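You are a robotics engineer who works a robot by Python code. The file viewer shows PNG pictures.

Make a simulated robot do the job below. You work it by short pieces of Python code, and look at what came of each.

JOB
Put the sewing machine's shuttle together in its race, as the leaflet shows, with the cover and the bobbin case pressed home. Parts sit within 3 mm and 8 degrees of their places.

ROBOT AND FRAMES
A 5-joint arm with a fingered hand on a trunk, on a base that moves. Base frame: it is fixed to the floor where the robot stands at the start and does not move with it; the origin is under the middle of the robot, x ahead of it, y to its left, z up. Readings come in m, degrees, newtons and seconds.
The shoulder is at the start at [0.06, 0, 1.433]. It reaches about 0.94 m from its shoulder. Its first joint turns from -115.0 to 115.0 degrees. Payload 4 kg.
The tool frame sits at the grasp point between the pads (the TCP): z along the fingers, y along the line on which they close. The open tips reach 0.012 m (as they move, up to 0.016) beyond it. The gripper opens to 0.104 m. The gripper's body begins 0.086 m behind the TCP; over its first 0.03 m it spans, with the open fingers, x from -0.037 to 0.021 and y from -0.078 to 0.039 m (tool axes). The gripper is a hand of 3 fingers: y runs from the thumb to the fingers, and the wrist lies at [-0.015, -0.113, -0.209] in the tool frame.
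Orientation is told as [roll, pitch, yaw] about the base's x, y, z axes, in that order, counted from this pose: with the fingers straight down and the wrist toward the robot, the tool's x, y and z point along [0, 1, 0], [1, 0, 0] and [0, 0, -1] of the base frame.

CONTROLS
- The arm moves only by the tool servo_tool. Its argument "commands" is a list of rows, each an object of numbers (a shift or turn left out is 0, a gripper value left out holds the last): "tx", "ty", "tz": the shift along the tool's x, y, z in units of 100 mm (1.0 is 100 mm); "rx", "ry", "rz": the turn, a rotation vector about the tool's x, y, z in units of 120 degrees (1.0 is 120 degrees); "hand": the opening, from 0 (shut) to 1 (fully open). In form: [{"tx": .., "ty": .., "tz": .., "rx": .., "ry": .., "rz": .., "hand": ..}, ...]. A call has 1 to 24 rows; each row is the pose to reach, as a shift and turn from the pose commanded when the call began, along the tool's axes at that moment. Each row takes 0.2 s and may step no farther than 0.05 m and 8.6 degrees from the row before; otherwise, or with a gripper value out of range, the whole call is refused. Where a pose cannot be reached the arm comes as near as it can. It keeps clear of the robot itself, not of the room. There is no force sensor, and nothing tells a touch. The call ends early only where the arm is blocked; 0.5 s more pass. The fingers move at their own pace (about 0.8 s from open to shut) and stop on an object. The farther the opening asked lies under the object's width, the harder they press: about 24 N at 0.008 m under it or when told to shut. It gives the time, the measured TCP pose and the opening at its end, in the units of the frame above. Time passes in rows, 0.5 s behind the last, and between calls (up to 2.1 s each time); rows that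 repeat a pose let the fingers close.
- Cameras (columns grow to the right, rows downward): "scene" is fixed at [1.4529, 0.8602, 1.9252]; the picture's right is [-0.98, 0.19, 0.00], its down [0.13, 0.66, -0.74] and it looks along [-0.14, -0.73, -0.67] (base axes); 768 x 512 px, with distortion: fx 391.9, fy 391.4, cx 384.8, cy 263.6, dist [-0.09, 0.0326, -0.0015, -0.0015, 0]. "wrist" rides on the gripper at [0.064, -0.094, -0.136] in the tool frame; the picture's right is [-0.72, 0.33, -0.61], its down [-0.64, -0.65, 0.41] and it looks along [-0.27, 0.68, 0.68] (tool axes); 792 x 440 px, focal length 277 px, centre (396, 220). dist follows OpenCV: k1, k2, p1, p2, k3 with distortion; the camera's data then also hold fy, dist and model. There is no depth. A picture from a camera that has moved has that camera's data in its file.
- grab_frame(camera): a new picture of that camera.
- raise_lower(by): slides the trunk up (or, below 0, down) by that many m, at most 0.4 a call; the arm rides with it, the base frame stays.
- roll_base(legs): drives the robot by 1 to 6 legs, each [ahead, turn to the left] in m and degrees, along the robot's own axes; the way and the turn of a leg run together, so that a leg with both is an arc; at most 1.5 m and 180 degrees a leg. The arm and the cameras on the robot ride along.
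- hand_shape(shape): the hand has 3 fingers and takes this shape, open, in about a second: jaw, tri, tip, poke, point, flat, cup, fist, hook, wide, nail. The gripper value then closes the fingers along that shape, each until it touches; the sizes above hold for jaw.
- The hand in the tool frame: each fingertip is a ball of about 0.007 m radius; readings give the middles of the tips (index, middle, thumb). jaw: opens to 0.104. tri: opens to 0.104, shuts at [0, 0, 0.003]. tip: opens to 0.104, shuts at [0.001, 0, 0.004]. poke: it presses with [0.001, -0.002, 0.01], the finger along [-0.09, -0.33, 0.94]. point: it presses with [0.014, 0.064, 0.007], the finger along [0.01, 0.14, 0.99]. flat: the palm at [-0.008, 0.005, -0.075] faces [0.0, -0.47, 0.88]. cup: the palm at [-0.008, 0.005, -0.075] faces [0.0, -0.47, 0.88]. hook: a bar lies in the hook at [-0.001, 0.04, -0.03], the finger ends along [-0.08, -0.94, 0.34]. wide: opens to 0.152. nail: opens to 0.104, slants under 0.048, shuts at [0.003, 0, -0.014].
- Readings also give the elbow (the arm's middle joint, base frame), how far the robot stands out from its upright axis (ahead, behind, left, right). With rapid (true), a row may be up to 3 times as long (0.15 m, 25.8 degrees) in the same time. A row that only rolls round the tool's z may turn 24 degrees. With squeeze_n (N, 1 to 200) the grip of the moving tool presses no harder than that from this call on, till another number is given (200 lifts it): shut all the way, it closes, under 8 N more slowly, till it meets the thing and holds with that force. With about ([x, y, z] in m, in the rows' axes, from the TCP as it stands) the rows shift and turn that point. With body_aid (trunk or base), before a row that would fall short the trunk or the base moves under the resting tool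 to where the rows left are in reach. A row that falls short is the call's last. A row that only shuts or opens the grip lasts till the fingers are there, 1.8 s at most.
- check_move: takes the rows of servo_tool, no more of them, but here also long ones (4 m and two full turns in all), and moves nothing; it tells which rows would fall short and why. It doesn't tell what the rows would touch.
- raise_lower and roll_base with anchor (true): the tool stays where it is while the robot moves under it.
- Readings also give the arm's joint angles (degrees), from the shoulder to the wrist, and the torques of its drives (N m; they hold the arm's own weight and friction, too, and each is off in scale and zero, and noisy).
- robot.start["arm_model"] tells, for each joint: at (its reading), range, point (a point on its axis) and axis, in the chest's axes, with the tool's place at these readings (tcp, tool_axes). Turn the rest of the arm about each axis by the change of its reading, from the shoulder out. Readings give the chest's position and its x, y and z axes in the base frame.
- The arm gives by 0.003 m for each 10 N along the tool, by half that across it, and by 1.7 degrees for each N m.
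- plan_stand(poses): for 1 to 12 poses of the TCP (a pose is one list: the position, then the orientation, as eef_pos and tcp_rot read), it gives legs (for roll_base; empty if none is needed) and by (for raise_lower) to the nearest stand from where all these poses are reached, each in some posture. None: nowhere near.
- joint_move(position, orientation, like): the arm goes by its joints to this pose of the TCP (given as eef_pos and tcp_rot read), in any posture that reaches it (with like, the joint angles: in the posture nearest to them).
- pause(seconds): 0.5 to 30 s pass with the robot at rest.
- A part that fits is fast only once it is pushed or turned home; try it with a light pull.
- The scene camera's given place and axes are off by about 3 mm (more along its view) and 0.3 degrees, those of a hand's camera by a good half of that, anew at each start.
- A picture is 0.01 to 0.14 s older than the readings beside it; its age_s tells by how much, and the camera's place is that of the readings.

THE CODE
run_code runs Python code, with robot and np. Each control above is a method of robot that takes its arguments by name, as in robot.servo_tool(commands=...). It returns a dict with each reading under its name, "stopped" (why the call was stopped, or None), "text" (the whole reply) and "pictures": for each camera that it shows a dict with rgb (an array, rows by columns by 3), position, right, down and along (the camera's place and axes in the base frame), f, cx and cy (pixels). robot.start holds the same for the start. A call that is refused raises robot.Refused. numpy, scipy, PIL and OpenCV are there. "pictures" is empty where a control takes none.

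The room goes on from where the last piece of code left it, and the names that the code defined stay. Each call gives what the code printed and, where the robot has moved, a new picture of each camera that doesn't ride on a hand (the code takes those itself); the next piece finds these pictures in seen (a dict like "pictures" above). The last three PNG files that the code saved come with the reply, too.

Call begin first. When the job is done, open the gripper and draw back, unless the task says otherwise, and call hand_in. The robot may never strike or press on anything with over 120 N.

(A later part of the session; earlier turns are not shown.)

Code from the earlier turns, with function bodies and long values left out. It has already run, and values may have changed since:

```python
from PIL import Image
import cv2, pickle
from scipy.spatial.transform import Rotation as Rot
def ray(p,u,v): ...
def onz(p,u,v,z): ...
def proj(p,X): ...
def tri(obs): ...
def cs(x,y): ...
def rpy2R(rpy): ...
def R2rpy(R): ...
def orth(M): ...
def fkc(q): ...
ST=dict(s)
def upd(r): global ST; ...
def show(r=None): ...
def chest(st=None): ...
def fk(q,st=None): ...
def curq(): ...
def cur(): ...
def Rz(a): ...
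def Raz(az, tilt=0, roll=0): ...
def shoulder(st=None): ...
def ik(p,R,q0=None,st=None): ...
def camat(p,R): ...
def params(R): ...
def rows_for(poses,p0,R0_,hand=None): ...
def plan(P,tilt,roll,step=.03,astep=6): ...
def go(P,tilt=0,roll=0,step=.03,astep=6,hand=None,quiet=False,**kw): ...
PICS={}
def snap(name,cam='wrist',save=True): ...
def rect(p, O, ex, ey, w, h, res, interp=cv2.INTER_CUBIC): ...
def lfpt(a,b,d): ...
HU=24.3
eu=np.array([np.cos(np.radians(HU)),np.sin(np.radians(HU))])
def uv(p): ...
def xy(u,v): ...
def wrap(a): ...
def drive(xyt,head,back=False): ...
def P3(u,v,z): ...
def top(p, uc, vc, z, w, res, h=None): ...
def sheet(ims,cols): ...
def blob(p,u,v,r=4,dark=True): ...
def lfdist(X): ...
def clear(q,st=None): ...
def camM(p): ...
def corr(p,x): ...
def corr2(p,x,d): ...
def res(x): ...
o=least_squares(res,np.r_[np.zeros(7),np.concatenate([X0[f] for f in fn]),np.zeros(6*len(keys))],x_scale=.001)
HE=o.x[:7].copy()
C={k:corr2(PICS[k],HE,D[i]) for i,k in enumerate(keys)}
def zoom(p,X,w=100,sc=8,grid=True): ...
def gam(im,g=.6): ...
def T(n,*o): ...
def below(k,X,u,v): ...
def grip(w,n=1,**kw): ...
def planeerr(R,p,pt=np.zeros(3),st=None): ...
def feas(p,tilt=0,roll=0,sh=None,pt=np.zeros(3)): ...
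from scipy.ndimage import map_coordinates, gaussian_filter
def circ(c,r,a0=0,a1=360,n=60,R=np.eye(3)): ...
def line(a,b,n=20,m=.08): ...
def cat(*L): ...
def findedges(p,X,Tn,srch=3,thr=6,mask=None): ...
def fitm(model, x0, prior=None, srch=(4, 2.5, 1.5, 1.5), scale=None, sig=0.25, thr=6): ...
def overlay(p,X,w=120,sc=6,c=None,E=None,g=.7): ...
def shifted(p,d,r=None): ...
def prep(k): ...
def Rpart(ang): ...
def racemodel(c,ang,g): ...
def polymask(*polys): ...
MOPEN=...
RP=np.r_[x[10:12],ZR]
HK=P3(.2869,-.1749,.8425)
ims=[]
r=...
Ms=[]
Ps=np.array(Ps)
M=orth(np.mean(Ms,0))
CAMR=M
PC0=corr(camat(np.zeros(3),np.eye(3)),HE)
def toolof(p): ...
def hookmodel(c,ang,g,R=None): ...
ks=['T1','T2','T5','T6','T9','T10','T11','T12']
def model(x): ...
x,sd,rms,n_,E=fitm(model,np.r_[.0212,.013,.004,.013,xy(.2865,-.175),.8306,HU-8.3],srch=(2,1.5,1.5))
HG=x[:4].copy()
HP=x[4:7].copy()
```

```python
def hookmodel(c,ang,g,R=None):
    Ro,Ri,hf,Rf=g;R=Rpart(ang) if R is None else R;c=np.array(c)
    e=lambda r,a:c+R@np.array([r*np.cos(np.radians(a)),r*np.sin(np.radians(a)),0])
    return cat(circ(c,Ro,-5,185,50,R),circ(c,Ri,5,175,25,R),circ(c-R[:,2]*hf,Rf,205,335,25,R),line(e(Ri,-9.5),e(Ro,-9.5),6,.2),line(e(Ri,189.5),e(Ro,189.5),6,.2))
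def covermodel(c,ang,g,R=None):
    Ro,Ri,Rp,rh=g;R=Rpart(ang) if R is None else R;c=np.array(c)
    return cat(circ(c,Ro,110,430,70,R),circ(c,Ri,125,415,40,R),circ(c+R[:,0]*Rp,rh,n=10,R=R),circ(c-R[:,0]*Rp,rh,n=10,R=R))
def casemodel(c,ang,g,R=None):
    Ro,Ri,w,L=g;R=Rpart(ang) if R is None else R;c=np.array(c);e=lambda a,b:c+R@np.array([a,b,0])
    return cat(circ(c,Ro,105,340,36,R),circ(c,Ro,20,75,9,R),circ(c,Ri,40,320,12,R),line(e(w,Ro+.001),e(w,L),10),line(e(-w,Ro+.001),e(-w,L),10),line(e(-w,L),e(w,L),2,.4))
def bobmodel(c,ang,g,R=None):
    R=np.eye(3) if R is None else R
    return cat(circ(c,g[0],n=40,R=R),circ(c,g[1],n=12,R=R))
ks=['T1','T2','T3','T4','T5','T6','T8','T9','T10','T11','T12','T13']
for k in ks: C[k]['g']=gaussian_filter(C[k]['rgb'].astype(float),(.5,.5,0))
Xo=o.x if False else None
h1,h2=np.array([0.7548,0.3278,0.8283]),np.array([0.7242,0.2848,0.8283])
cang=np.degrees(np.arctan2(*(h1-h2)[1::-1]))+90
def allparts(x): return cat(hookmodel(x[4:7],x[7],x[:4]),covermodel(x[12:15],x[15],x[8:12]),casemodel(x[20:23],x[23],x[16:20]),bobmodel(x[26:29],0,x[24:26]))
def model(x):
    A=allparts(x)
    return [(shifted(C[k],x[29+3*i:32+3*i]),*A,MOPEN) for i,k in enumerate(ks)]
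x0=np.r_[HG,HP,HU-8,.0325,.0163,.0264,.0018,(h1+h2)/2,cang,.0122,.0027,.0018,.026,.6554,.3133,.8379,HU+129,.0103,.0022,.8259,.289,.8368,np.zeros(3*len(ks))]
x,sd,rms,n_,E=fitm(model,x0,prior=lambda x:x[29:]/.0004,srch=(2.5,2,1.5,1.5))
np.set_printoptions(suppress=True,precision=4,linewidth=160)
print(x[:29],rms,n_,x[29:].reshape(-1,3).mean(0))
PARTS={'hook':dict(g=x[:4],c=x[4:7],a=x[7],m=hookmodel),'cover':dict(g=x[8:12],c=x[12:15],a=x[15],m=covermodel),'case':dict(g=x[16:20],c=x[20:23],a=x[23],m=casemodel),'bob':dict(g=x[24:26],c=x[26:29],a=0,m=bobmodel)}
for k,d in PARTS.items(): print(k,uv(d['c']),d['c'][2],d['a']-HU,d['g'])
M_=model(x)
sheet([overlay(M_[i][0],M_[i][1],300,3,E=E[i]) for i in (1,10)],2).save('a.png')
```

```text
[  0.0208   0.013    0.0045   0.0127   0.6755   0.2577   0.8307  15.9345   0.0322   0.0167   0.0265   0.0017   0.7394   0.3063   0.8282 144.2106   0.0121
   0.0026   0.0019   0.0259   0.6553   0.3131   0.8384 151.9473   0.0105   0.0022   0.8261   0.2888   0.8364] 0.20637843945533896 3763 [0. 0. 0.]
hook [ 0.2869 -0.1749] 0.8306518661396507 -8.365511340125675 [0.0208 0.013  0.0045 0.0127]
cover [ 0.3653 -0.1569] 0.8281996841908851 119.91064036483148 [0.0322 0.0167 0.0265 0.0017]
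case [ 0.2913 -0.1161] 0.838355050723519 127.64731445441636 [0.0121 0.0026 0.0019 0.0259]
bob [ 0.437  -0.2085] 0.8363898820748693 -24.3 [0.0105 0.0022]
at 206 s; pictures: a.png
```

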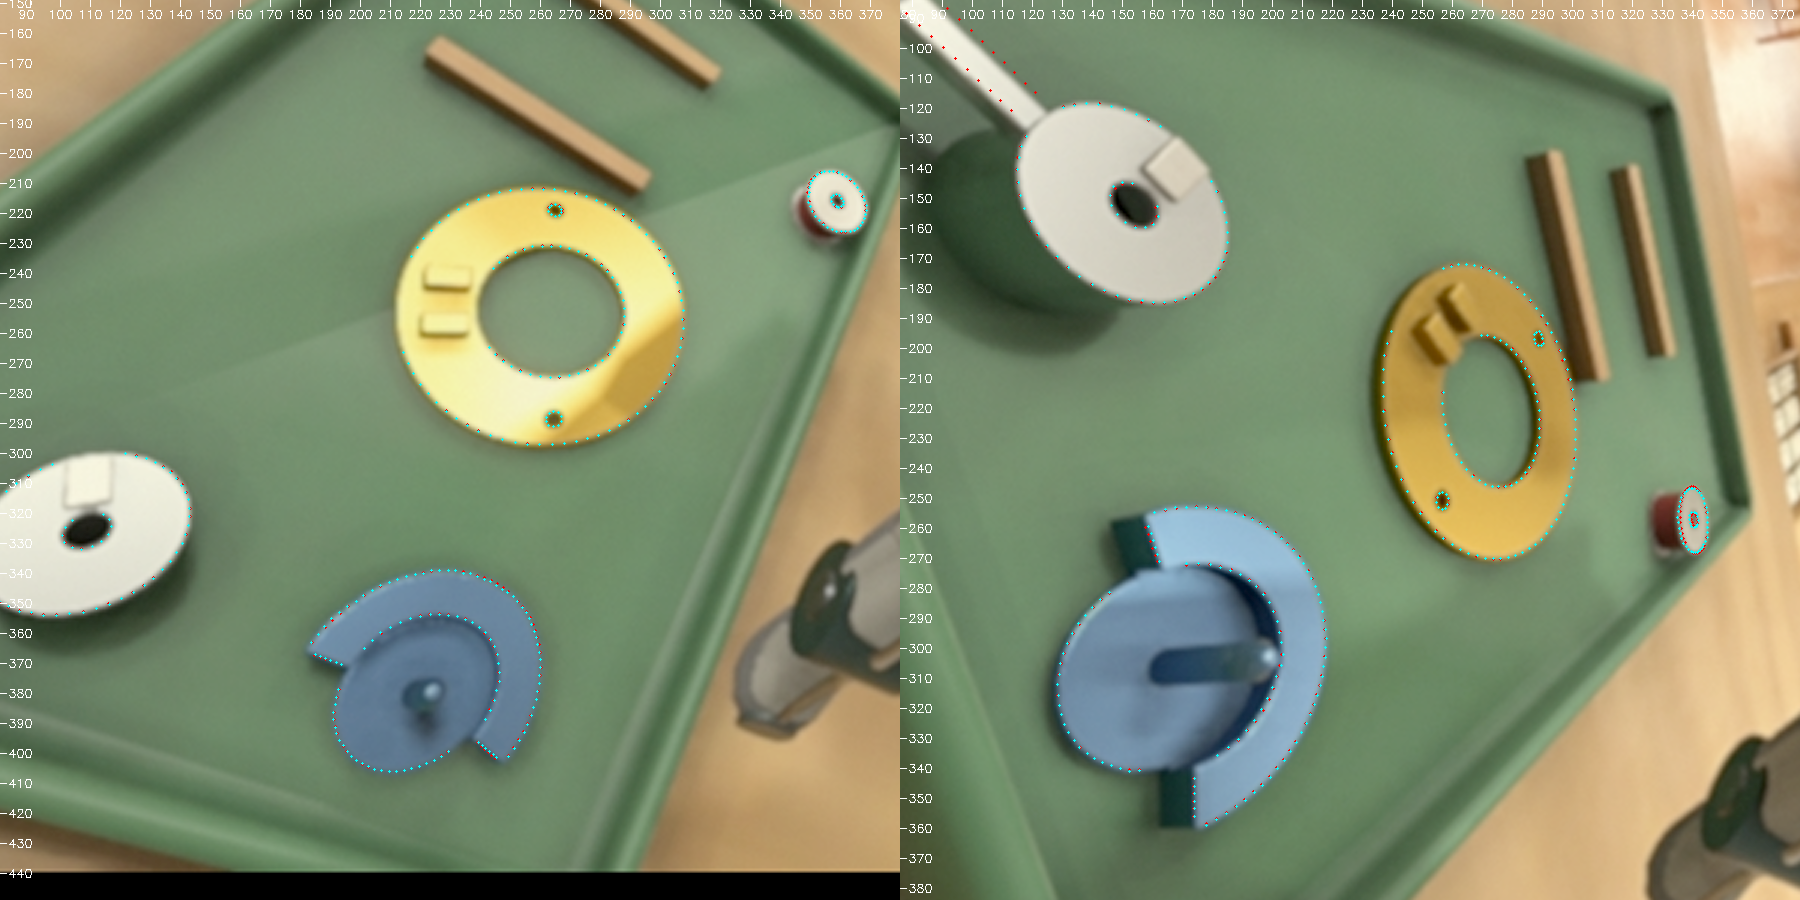

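```python
def handmask(st=None,grow=0):
    st=st or ST;f=np.array(st['fingertips']);m=polymask([(470,150),(560,160),(792,190),(792,440),(630,440),(520,305),(440,350),(405,335),(398,300),(412,255),(440,215)]).astype(np.uint8)
    for t,anc,r in ((f[0],(470,180),13),(f[1],(470,200),13),(f[2],(430,305),17)):
        a,b=proj(PC0,t)[0];cv2.line(m,(int(a-1),int(b-1)),anc,1,2*(r+grow))
    return m.astype(bool)
def pm(n): d=PARTS[n];return d['m'](d['c'],d['a'],d['g'])
def loc(name,A,d0=(0,0,0),srch=(4,2.5,1.5,1.5),sp=.001):
    p=prep(name);mk=handmask(p['st'])
    x,sd,rms,n_,E=fitm(lambda x:[(shifted(p,x[:3],x[3:]),*A,mk)],np.r_[d0,0,0,0],prior=lambda x:np.r_[x[:3]/sp,x[3:]/.0015],srch=srch,scale=.001)
    q=shifted(p,x[:3],x[3:]);C[name]=q;q['E']=E[0];q['A']=A
    print(name,'cam shift mm',(x[:3]*1000).round(2),'sd',(sd[:3]*1000).round(2),'rms',round(rms,2),n_)
    return q
def rel(d,n=None,hand=None,hold=0,step=.008,drot=None,pt=None,**kw):
    p0,Rc=cur();d=np.array(d,float);n=n or max(1,int(np.ceil(np.linalg.norm(d)/step)))
    az,t,ro=params(Rc);da=feas(p0+d,t,ro)[1]-feas(p0,t,ro)[1]
    poses=[(p0+d*i/n,Rz(da*i/n)@Rc) for i in range(1,n+1)];poses+=[poses[-1]]*hold
    r=upd(robot.servo_tool(commands=rows_for(poses,p0,Rc,hand),**kw))
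    if r['stopped']: print('STOP',r['text'])
    return r
G=np.array([0,-.0002,.0035])
grip(.014,3)
go(np.r_[PARTS['hook']['c'][:2],.858],0,0,step=.01);upd(robot.pause(seconds=.5))
snap('g1',save=False);q=loc('g1',cat(*[pm(n) for n in PARTS]))
tp,tR=toolof(q);print('tool',tp,ST['eef_pos'],R2rpy(tR),'grasp pt - post',(tp+tR@G-np.r_[PARTS['hook']['c'][:2],.8385])*1000)
Image.fromarray(overlay(q,q['A'][0],240,4,c=(330,260),E=q['E'])).save('b.png')
```

```text
t 208.6 pos [0.6741, 0.2565, 0.8575] rpy [0.0, -0.4, -51.6] open 0.0152 q [-16.1, 37.6, 127.3, -21.4, 0.4] base [0.3484, 0.6631, -67.1] chestz 1.1465 stop None
g1 cam shift mm [ 0.13 -0.8  -1.38] sd [0.19 0.19 0.17] rms 0.33 338
tool [0.6743 0.2579 0.8571] [0.6736, 0.2579, 0.8574] [  0.0212  -0.2639 -51.6298] grasp pt - post [-1.2488  0.3245 15.0609]
at 209 s; pictures: scene, b.png
```

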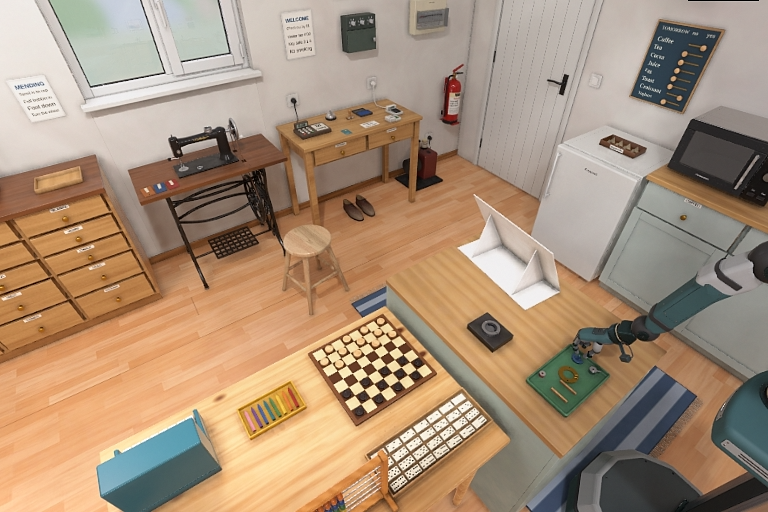

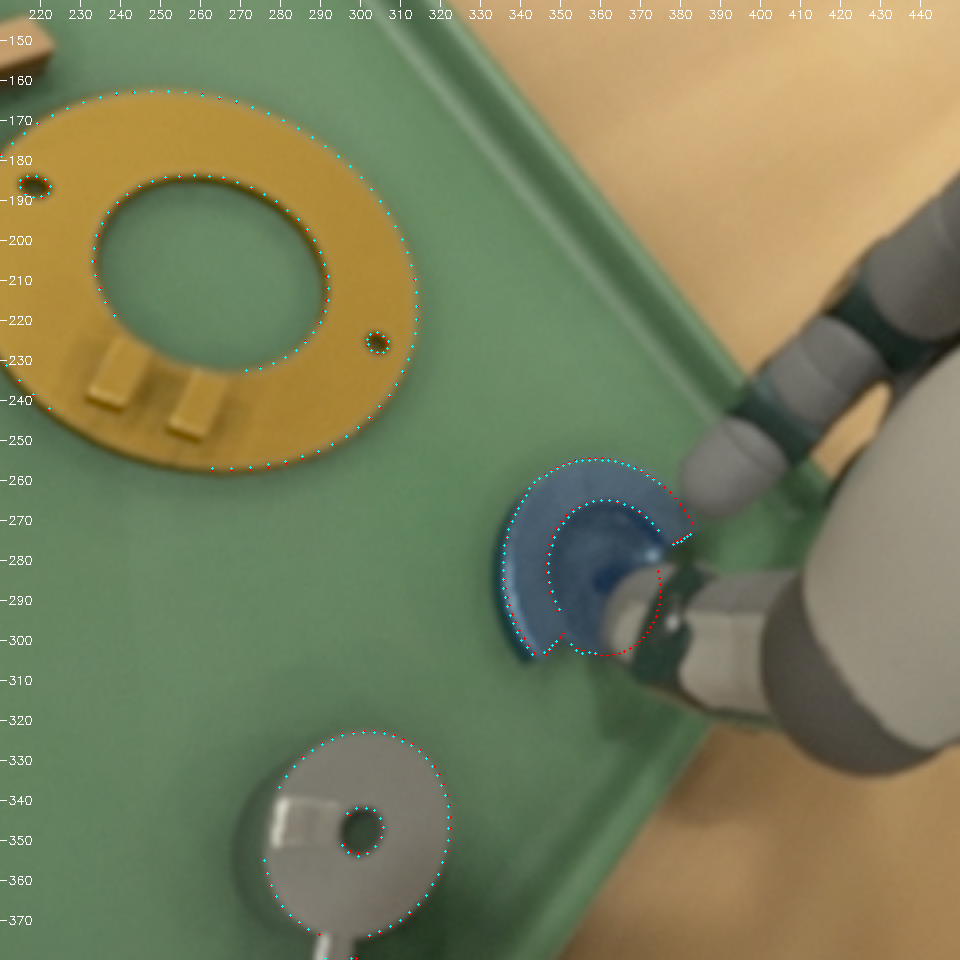

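```python
TG=np.r_[PARTS['hook']['c'][:2],.8385]
def err(name,TG,G,names=None):
    snap(name,save=False);q=loc(name,cat(*[pm(n) for n in (names or PARTS)]));tp,tR=toolof(q);e=tp+tR@G-TG
    print('  err mm',(e*1000).round(2),'tool axes',(tR.T@e*1000).round(2),'reading-vision',((ST['eef_pos']-tp)*1000).round(1),'rpy',R2rpy(tR).round(2));return e,q
e=tp+tR@G-TG
rel(-e+[0,0,.004],step=.004,hold=2);e,q=err('g2',TG,G)
rel(-e,step=.002,hold=2);e,q=err('g3',TG,G)
Image.fromarray(overlay(q,q['A'][0],100,8,c=(375,280),E=q['E'])).save('a.png')
```

```text
g2 cam shift mm [ 0.19 -0.83  1.06] sd [0.17 0.19 0.16] rms 0.32 314
  err mm [0.5  0.58 3.74] tool axes [ 0.76 -0.11 -3.74] reading-vision [ 0.7 -0.4  0.2] rpy [  0.07  -0.37 -51.51]
g3 cam shift mm [0.94 0.8  0.13] sd [0.17 0.19 0.16] rms 0.39 313
  err mm [ 0.11 -0.63  1.61] tool axes [-0.3   0.57 -1.61] reading-vision [ 0.  -0.6  0.1] rpy [  0.02  -0.35 -51.57]
at 211 s; pictures: scene, a.png
```

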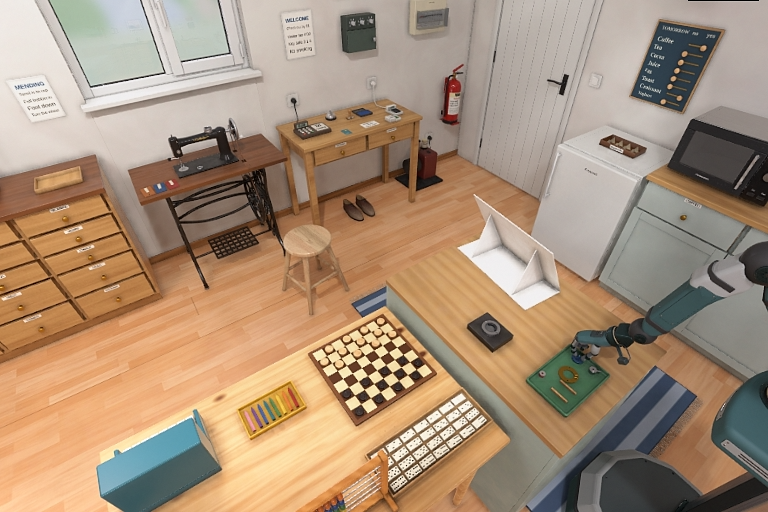

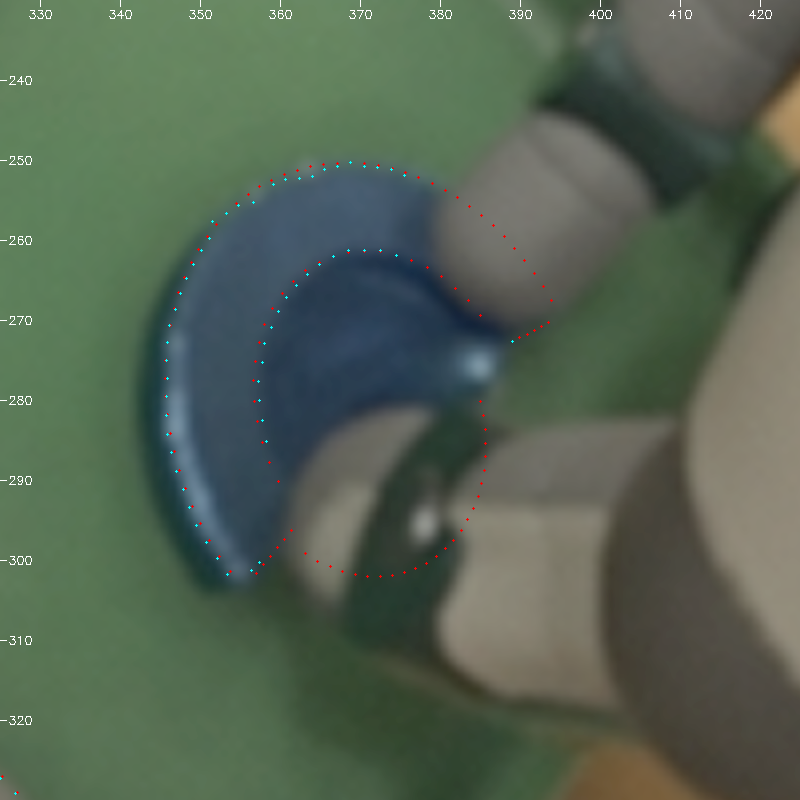

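```python
print(PICS['g2']['st']['joint torques'],PICS['g3']['st']['joint torques'],PICS['g3']['st']['fingertips'])
rel(-e*[1,1,.7],hold=2);e,q=err('g4',TG,G,['cover','case','bob']);print(ST['joint torques'],ST['fingertips'])
Image.fromarray(overlay(q,pm('hook')[0],100,8,c=(375,280))).save('a.png')
```

```text
[0.69, -19.89, -0.72, -4.55, 0.0, -0.48, 0.1] [0.81, -17.98, -0.63, -4.34, 0.01, -0.32, 0.07] [[0.0006, 0.0136, 0.0041], [-0.0089, -0.0039, -0.047], [0.0005, -0.0148, 0.0027]]
g4 cam shift mm [-1.    0.59  0.07] sd [0.17 0.19 0.16] rms 0.29 257
  err mm [-0.2   0.44  2.22] tool axes [ 0.11 -0.45 -2.23] reading-vision [ 0.  -0.3  0.2] rpy [  0.01  -0.5  -51.61]
[0.58, -16.87, -0.73, -3.05, -0.02, -0.04, 0.04] [[-0.0002, 0.0136, 0.0041], [-0.0089, -0.0039, -0.047], [0.0005, -0.0148, 0.0027]]
at 212 s; pictures: scene, a.png
```

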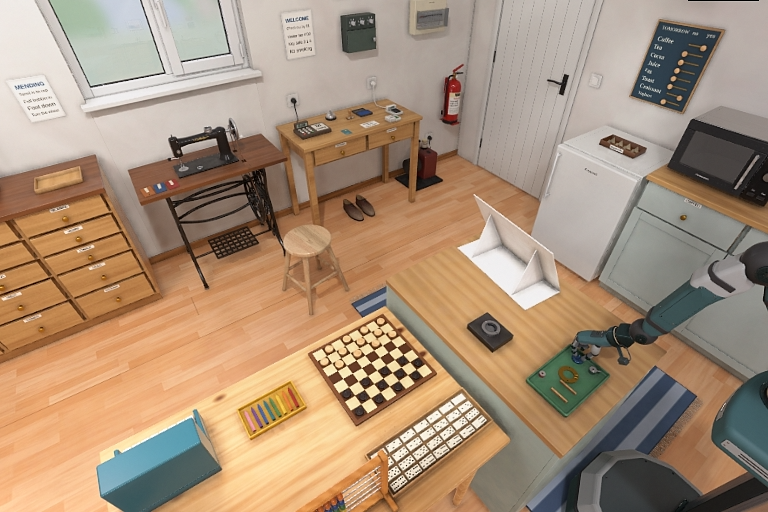

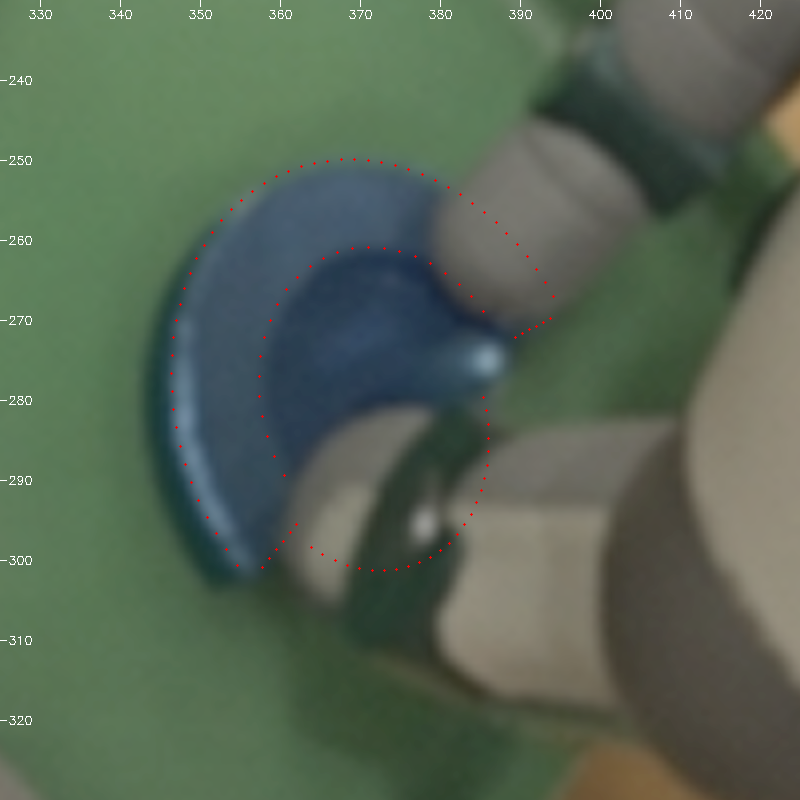

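```python
def tq(): return np.array([ST['joint torques'][j] for j in (0,1,3,5,6)])
rel([0,0,.004],hold=2);print(tq())
for w in (.011,.0075): grip(w,2);print(ST['opening'],ST['fingertips'])
e,q=err('g5',TG,G,['cover','case','bob']);print(tq())
ims=[overlay(q,pm('hook')[0],80,8,c=(375,280))]
for i in range(2):
    rel([-e[0]*.7,-e[1]*.7,-.001],hold=2);e,q=err('g6',TG,G,['cover','case','bob']);print(tq(),ST['eef_pos'])
    ims.append(overlay(q,pm('hook')[0],80,8,c=(375,280)))
sheet(ims,3).save('a.png')
```

```text
[  0.65 -19.74  -5.04  -0.45   0.09]
0.0121 [[0.0008, 0.0115, 0.0047], [-0.0089, -0.0039, -0.047], [0.0004, -0.0139, 0.0037]]
0.0085 [[0.0013, 0.0071, 0.0029], [-0.0088, -0.0033, -0.0529], [-0.0003, -0.0076, 0.0024]]
g5 cam shift mm [-0.54 -0.2   0.39] sd [0.18 0.2  0.17] rms 0.27 257
  err mm [-0.65  0.65  3.82] tool axes [-0.1  -0.9  -3.83] reading-vision [ 0.2 -0.4  0.2] rpy [  0.06  -0.28 -51.6 ]
[  0.9  -19.32  -4.58  -0.28   0.08]
g6 cam shift mm [-0.45 -0.41 -0.67] sd [0.18 0.2  0.16] rms 0.26 255
  err mm [0.88 0.59 2.75] tool axes [ 1.06  0.1  -2.75] reading-vision [ 0.2 -1.   1.1] rpy [  0.14  -0.27 -51.54]
[  0.79 -18.75  -5.19  -0.46   0.1 ] [0.6766, 0.2571, 0.8459]
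g6 cam shift mm [ 0.11  0.23 -0.72] sd [0.17 0.19 0.16] rms 0.27 253
  err mm [ 0.35 -0.37  2.37] tool axes [ 0.04  0.52 -2.37] reading-vision [-0.3 -0.3  0. ] rpy [  0.06  -0.26 -51.6 ]
[  0.87 -18.82  -4.96  -0.45   0.09] [0.6756, 0.2569, 0.8444]
at 217 s; pictures: scene, a.png
```

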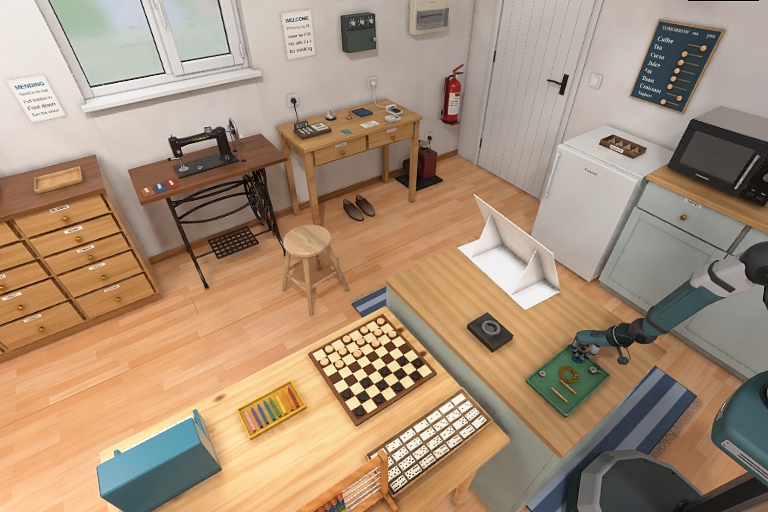

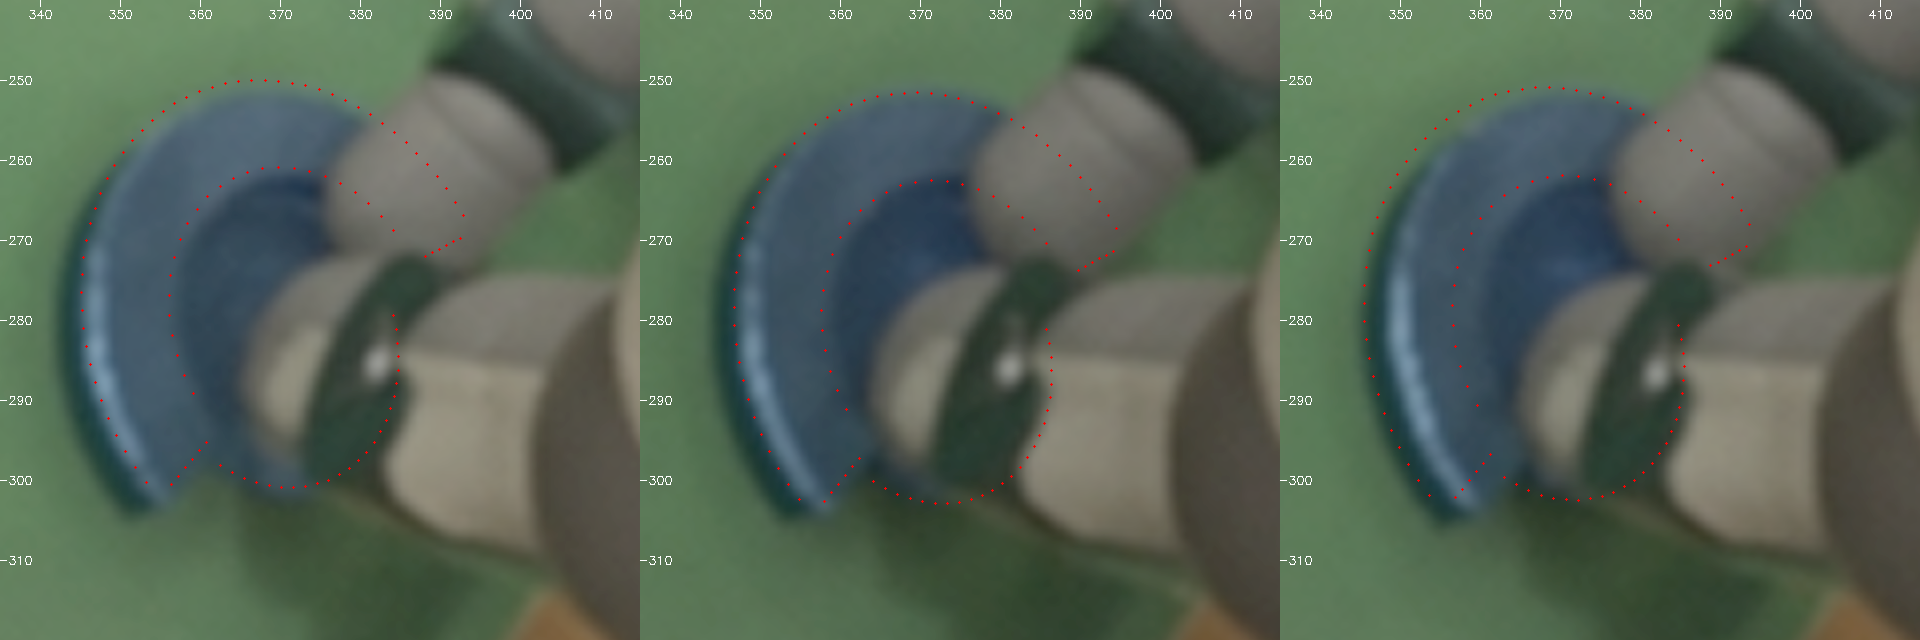

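```python
print(ST['opening'],ST['fingertips'])
rel([0,0,.006],step=.002,hold=2);print(ST['opening'],ST['fingertips'],tq())
e,q=err('g7',TG,G,['cover','case','bob'])
sheet([overlay(q,pm('hook')[0],90,9,c=(375,280))],1).save('a.png')
```

```text
0.008 [[0.0013, 0.0089, 0.0034], [-0.0094, -0.0031, -0.0512], [0.0002, -0.0093, 0.0031]]
0.0079 [[0.0006, 0.0109, 0.0039], [-0.0095, -0.0035, -0.0479], [0.0005, -0.0119, 0.0037]] [  0.87 -18.69  -5.17  -0.4    0.09]
g7 cam shift mm [ 0.65 -0.01  0.91] sd [0.18 0.2  0.17] rms 0.27 255
  err mm [-0.13 -0.06  7.92] tool axes [-0.13  0.02 -7.92] reading-vision [ 0.6  0.3 -0.7] rpy [  0.04  -0.38 -51.58]
at 218 s; pictures: scene, a.png
```

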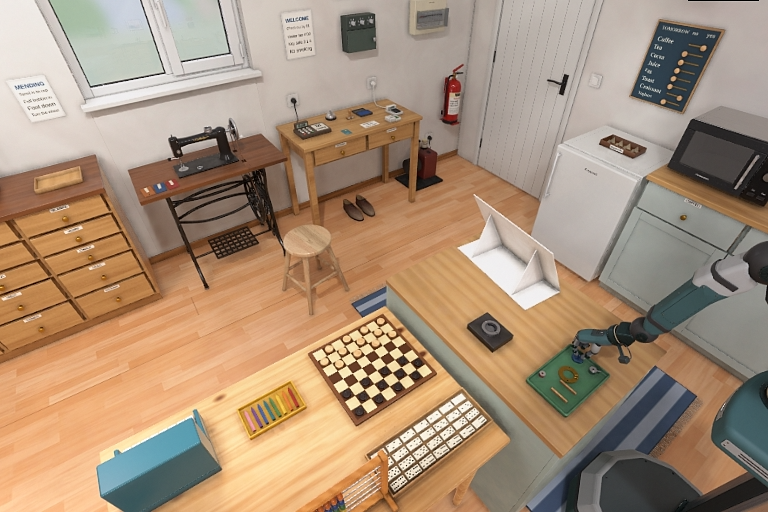

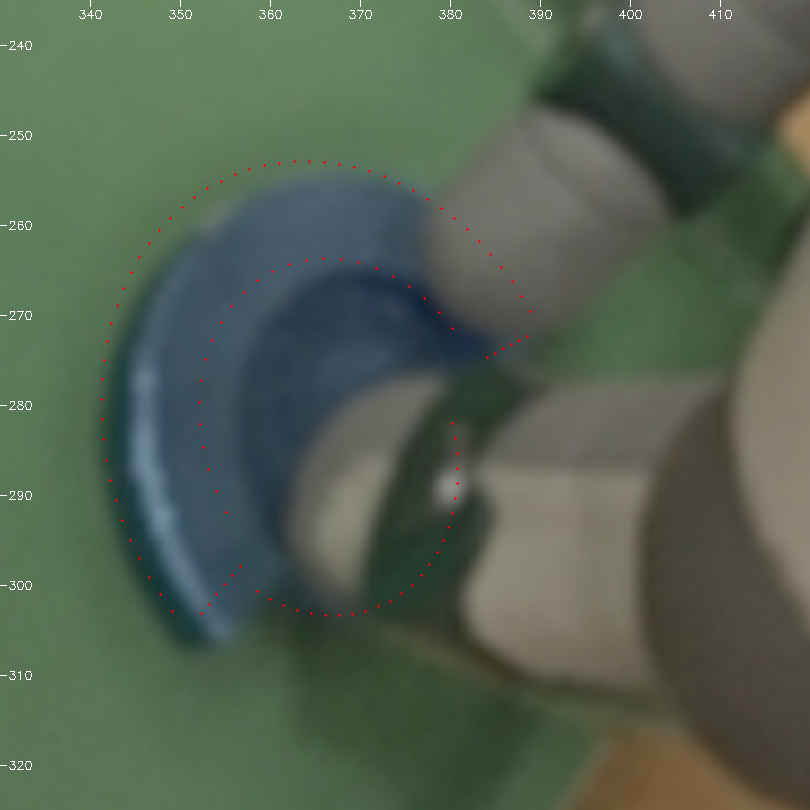

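```python
grip(.016,3)
rel([0,0,.02]);rel(np.r_[-eu*.015,0],hold=2)
def refit(name,q,part,srch=(5,3,2,1.5),free=False):
    d=PARTS[part];mk=handmask(q['st'])
    x,sd,rms,n_,E=fitm(lambda x:[(q,*d['m']([x[0],x[1],d['c'][2]],x[2],d['g']),mk)],np.r_[d['c'][:2],d['a']],srch=srch,scale=[.001,.001,1],prior=lambda x:np.r_[(x[2]-d['a'])/30])
    print(part,'moved',((x[:2]-d['c'][:2])*1000).round(2),round(x[2]-d['a'],2),'rms',round(rms,2),n_,sd)
    d['c']=np.r_[x[:2],d['c'][2]];d['a']=x[2];return E[0]
e,q=err('g8',TG,G,['cover','case','bob'])
E=refit('g8',q,'hook')
ims=[overlay(q,pm('hook')[0],80,6,E=E)]
for k in ['tip40','tip20','tip10','Htip65','T2','Hjaw25','Hnail25']:
    p=PICS[k];f=np.array(p['st']['fingertips']);cc=proj(PC0,f[0])[0]
    im,(u0,v0,sc_)=zoom(p,tuple(cc),48,10);im=gam(im)
    for t in f:
        a,b=proj(PC0,t)[0];rr=.007/np.linalg.norm(t-PC0['position'])*277
        cv2.circle(im,(int((a-u0)*sc_),int((b-v0)*sc_)),int(rr*sc_),(255,0,0),1)
    ims.append(im)
sheet(ims,4).save('b.png')
```

```text
g8 cam shift mm [ 0.27 -0.87  0.7 ] sd [0.2  0.23 0.19] rms 0.27 248
  err mm [-13.21  -6.93  28.13] tool axes [-14.75  -2.27 -28.13] reading-vision [ 0.8 -0.  -0.4] rpy [ -0.04  -0.15 -53.25]
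hook moved [-1.43 -2.46] 1.96 rms 0.34 111 [0.0001 0.0001 0.5975]
at 221 s; pictures: scene, b.png
```

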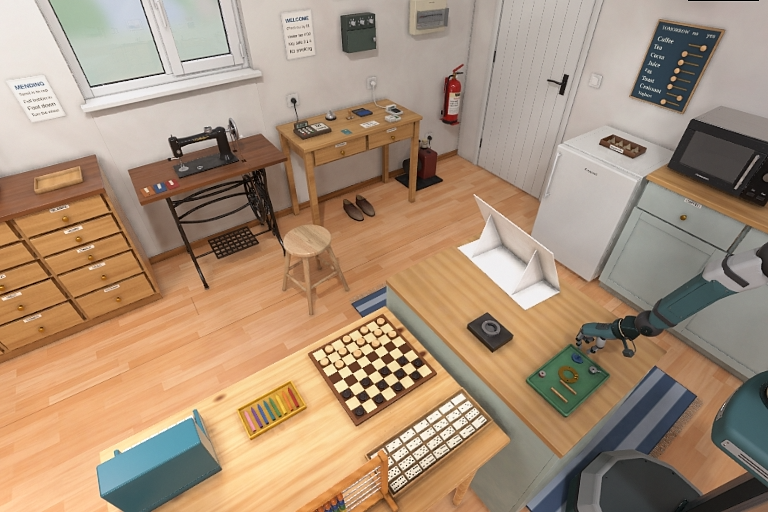

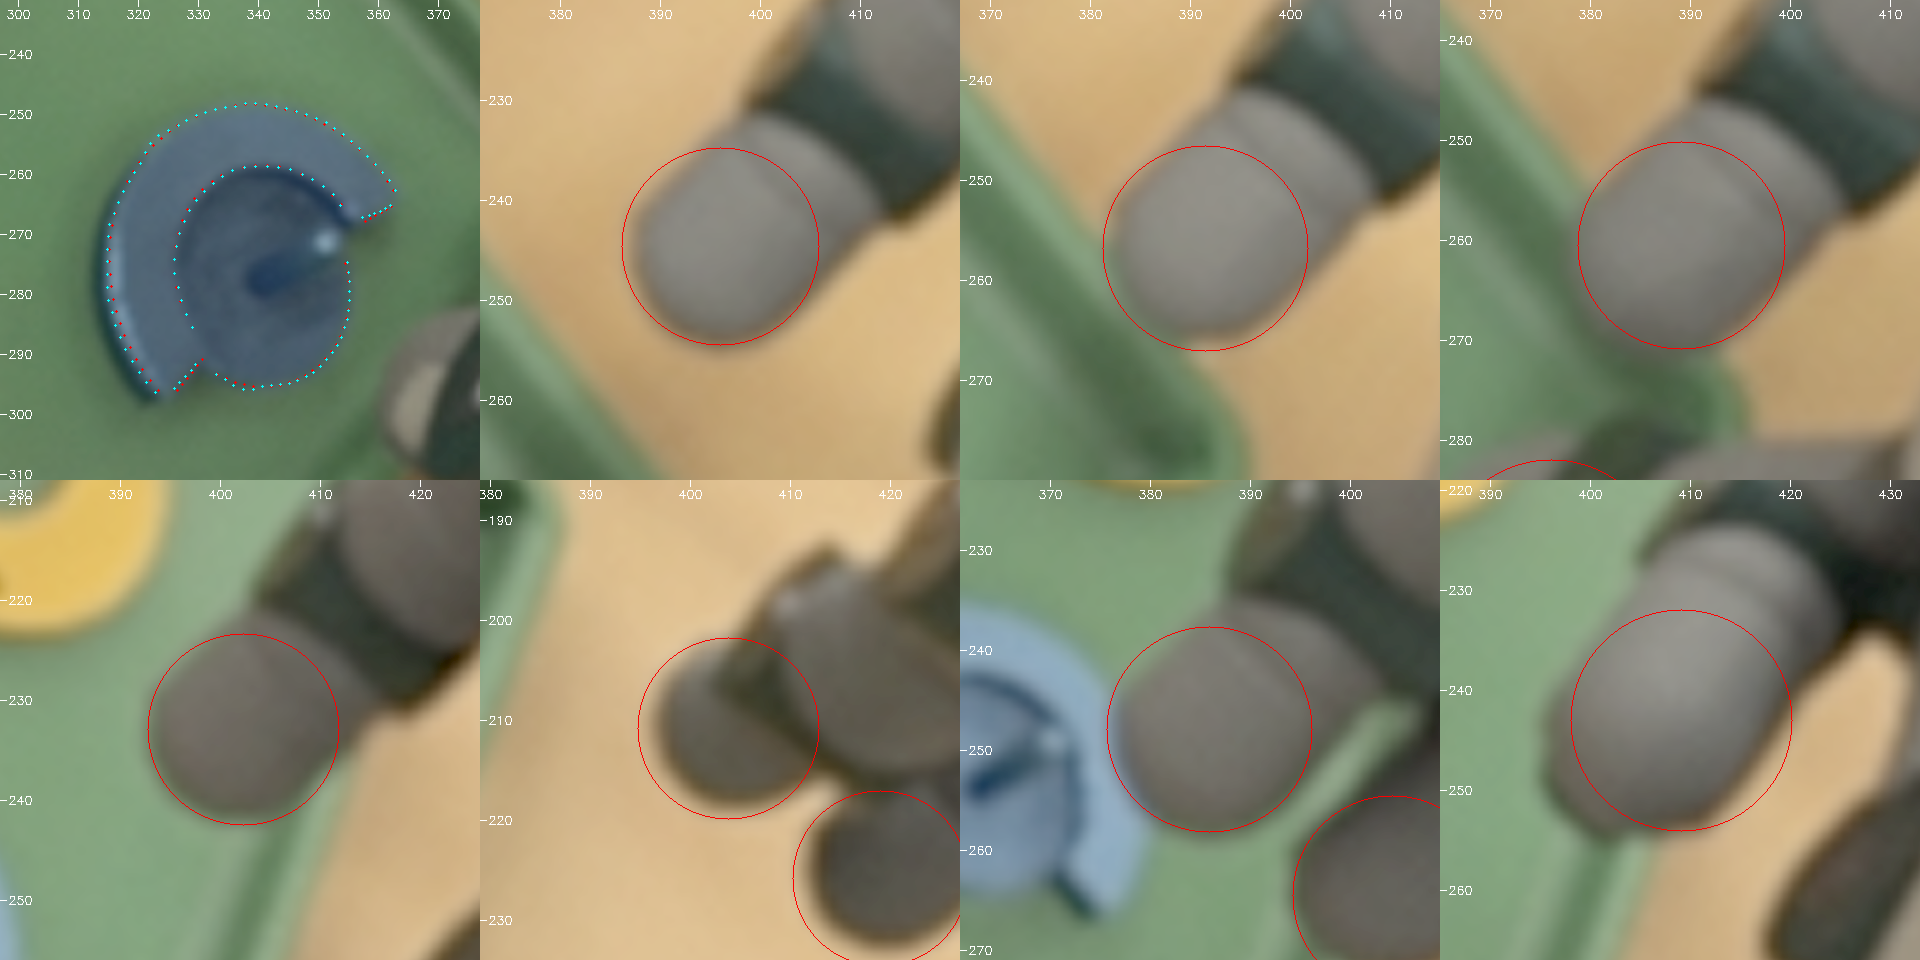

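```python
TG=np.r_[PARTS['hook']['c'][:2],.8407];N3=['cover','case','bob']
e,q=err('g9',TG,G,N3)
rel(-e+[0,0,.012],hold=2);grip(.012,3);e,q=err('g9',TG,G,N3)
rel(-e+[0,0,.002],step=.004,hold=2);e,q=err('g9',TG,G,N3);print(tq())
rel(-e*[.8,.8,1],hold=2);e,q=err('g10',TG,G,N3);print(tq(),ST['fingertips'])
sheet([overlay(q,pm('hook')[0],90,9,c=(375,280))],1).save('a.png')
```

```text
g9 cam shift mm [ 0.27 -0.87  0.7 ] sd [0.2  0.23 0.19] rms 0.29 249
  err mm [-11.78  -4.47  25.93] tool axes [-12.13  -3.4  -25.93] reading-vision [ 0.8 -0.  -0.4] rpy [ -0.04  -0.16 -53.26]
g9 cam shift mm [0.29 0.68 0.71] sd [0.19 0.21 0.17] rms 0.26 254
  err mm [-0.45  0.24 11.39] tool axes [ -0.17  -0.43 -11.4 ] reading-vision [ 0.3  0.3 -0.5] rpy [  0.18  -0.21 -52.05]
g9 cam shift mm [-0.16  0.75 -0.28] sd [0.18 0.2  0.16] rms 0.31 257
  err mm [0.32 0.56 2.27] tool axes [ 0.6  -0.24 -2.27] reading-vision [ 0.3 -0.4  0. ] rpy [  0.18  -0.19 -52.02]
[  1.03 -19.5   -4.61  -0.47   0.08]
g10 cam shift mm [-0.78  0.21  0.42] sd [0.17 0.19 0.16] rms 0.3 258
  err mm [-0.42  0.37  0.39] tool axes [-0.1  -0.55 -0.39] reading-vision [ 0.8 -0.4 -0.6] rpy [  0.12  -0.22 -52.03]
[  0.43 -18.89  -5.11  -0.38   0.09] [[0.0003, 0.0117, 0.004], [-0.0095, -0.0032, -0.0473], [0.0, -0.0129, 0.0027]]
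at 225 s; pictures: scene, a.png
```

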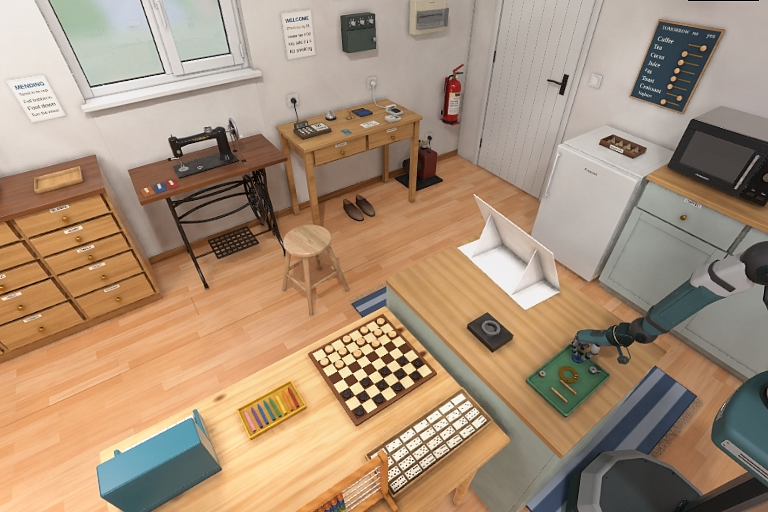

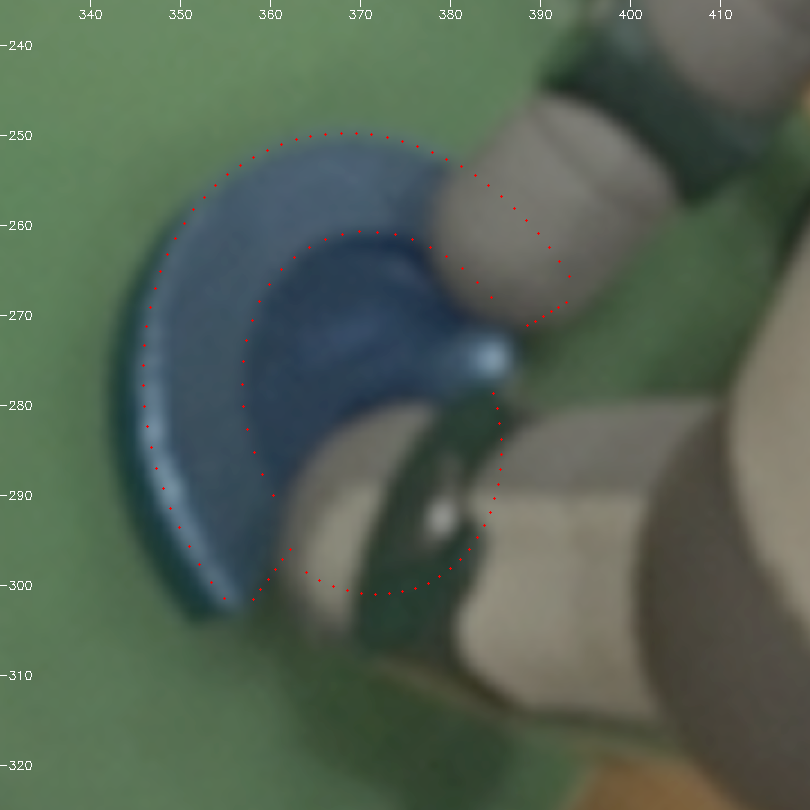

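```python
rel([.0002,-.0002,-.0007],hold=2);e,q=err('g11',TG,G,N3);print(tq())
ims=[overlay(q,pm('hook')[0],80,8,c=(375,280))]
r=grip(0,5,squeeze_n=8);print(r['opening'],r['fingertips'],tq())
e,q=err('g12',TG,G,N3);ims.append(overlay(q,pm('hook')[0],80,8,c=(375,280)))
rel([0,0,.012],step=.003,hold=2);print(ST['opening'],ST['fingertips'],tq())
e,q=err('g13',TG,G,N3);ims.append(overlay(q,pm('hook')[0],80,8,c=(375,280)))
sheet(ims,3).save('b.png')
```

```text
g11 cam shift mm [-0.25  0.16 -0.04] sd [0.17 0.19 0.16] rms 0.29 255
  err mm [ 0.14  0.23 -0.58] tool axes [ 0.25 -0.1   0.58] reading-vision [-0.2 -0.9 -0.9] rpy [  0.17  -0.31 -51.99]
[  0.75 -18.18  -4.56  -0.4    0.08]
0.0017 [[0.0013, 0.0078, 0.0046], [-0.0089, -0.0031, -0.0534], [-0.0002, -0.0091, 0.003]] [  0.89 -19.43  -4.88  -0.37   0.08]
g12 cam shift mm [-0.17  0.25 -0.13] sd [0.17 0.19 0.16] rms 0.33 257
  err mm [ 0.19  0.14 -1.  ] tool axes [0.24 0.   1.  ] reading-vision [-0.2 -0.9 -0.8] rpy [  0.16  -0.29 -51.97]
0.0014 [[0.001, 0.0068, 0.0038], [-0.0095, -0.0031, -0.0537], [-0.0002, -0.0091, 0.003]] [  0.44 -19.79  -5.4   -0.4    0.11]
g13 cam shift mm [-0.95 -0.65 -1.18] sd [0.19 0.21 0.17] rms 0.31 254
  err mm [-0.38 -0.53 10.62] tool axes [ -0.6    0.22 -10.62] reading-vision [ 1.  -1.2  1.1] rpy [  0.12  -0.19 -52.06]
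at 229 s; pictures: scene, b.png
```

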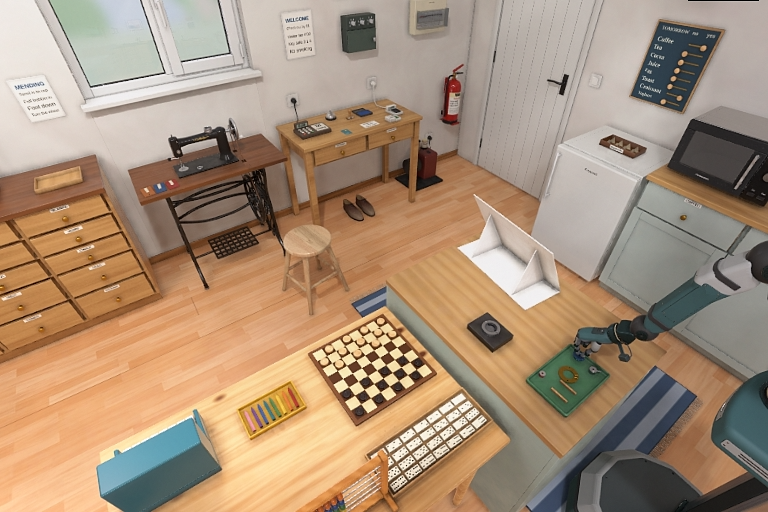

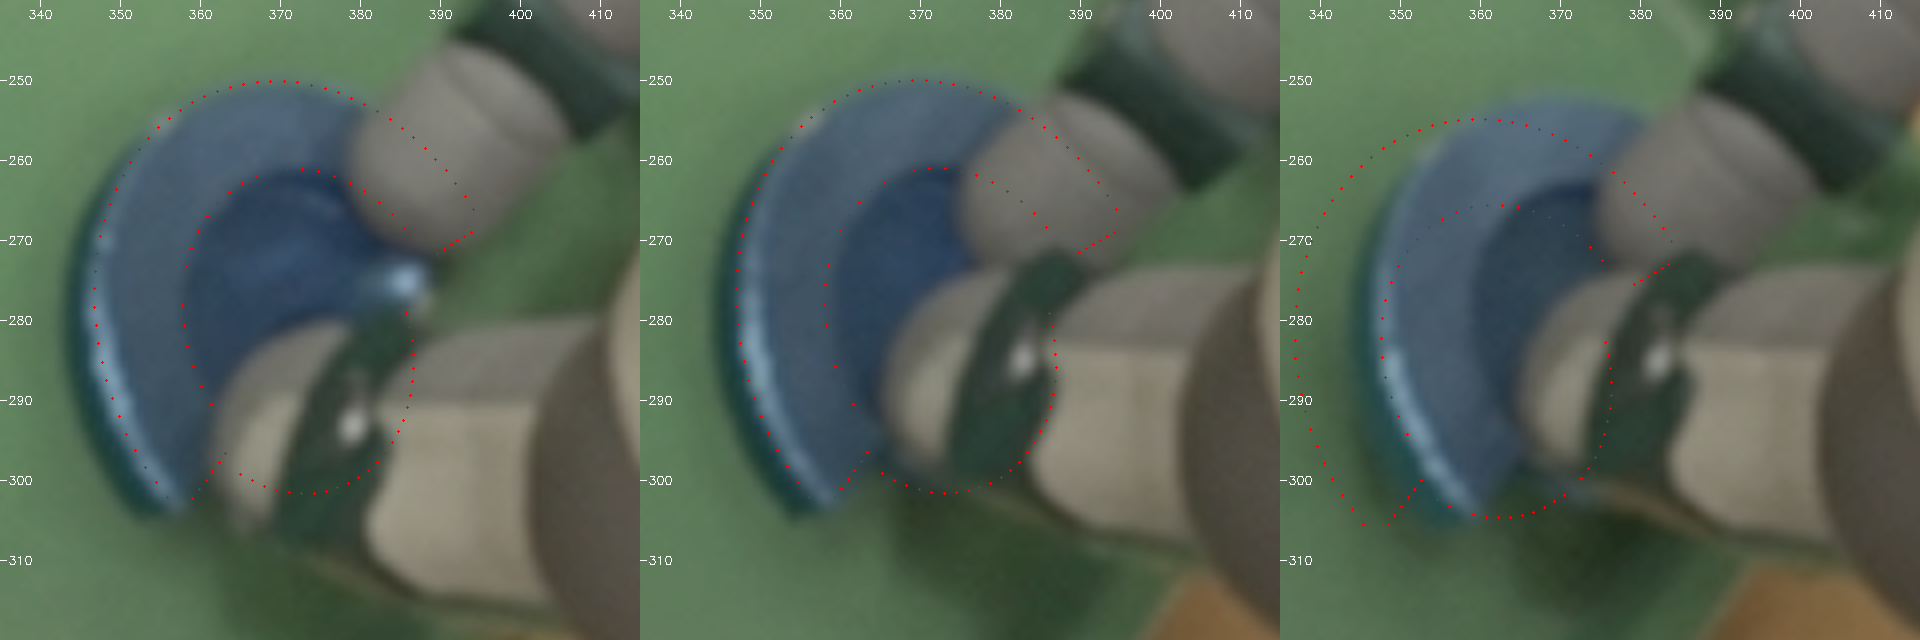

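```python
FLIP=np.diag([1.,-1,-1])
def toolcam(name):
    p=dict(PC0);p['rgb']=PICS[name]['rgb'];p['g']=gaussian_filter(p['rgb'].astype(float),(.5,.5,0));p['st']=PICS[name]['st'];return p
def inhand(name,part,c0,R0_,prior,srch=(2.5,2,1.5),grow=0):
    p=toolcam(name);d=PARTS[part];mk=handmask(p['st'],grow)
    Rf=lambda x:R0_@Rot.from_rotvec(x[3:6]).as_matrix()
    x,sd,rms,n_,E=fitm(lambda x:[(p,*d['m'](x[:3],0,d['g'],Rf(x)),mk)],np.r_[c0,0,0,0],prior=lambda x:prior(x[:3],Rf(x),x),srch=srch,scale=[.001]*3+[.02]*3)
    R=Rf(x);print(name,'c',(x[:3]*1000).round(2),'up',R[:,2].round(3),'dir',round(np.degrees(np.arctan2(R[0,1],R[1,1])),1),'sd',(sd[:3]*1000).round(2),np.degrees(sd[3:]).round(1),'rms',round(rms,2),n_)
    return x[:3],R,overlay(p,d['m'](x[:3],0,d['g'],R)[0],80 if part!='cover' else 133,8 if part!='cover' else 6,E=E[0])
tp,tR=toolof(C['g12']);c0=tR.T@(PARTS['hook']['c']-tp);Rh0=tR.T@Rpart(PARTS['hook']['a']);print(c0,Rh0)
pr=lambda c,R,x:np.r_[(c+R[:,2]*.009-(c0+Rh0[:,2]*.009))/[.0008,.0006,.0005],x[3:6]/.1]
rel([0,0,.04],hold=2);snap('g14',save=False);upd(robot.pause(seconds=3));snap('g15',save=False)
ims=[]
for k in ['g11','g12','g13','g14','g15']:
    c,R,im=inhand(k,'hook',c0,Rh0,pr);ims.append(im)
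sheet(ims[2:],3).save('a.png')
```

```text
[-0.0003 -0.0003  0.0125] [[-0.3443  0.9389  0.0027]
 [ 0.9389  0.3443  0.005 ]
 [ 0.0038  0.0043 -1.    ]]
g11 c [-0.53 -0.1  12.6 ] up [ 0.077 -0.048 -0.996] dir 67.8 sd [0.23 0.4  0.45] [1.9 1.7 0.7] rms 0.27 55
g12 c [-0.77  0.2  12.37] up [ 0.036 -0.031 -0.999] dir 69.6 sd [0.22 0.36 0.44] [1.5 1.3 0.6] rms 0.26 58
g13 c [-1.28 -0.55 12.44] up [ 0.106  0.015 -0.994] dir 69.0 sd [0.19 0.33 0.45] [1.4 1.2 0.6] rms 0.2 60
g14 c [-1.55 -0.28 12.48] up [ 0.134 -0.    -0.991] dir 69.0 sd [0.19 0.3  0.45] [1.3 1.2 0.6] rms 0.2 59
g15 c [-1.58 -0.26 12.51] up [ 0.135 -0.001 -0.991] dir 68.9 sd [0.19 0.3  0.45] [1.3 1.2 0.7] rms 0.23 57
at 233 s; pictures: scene, a.png
```

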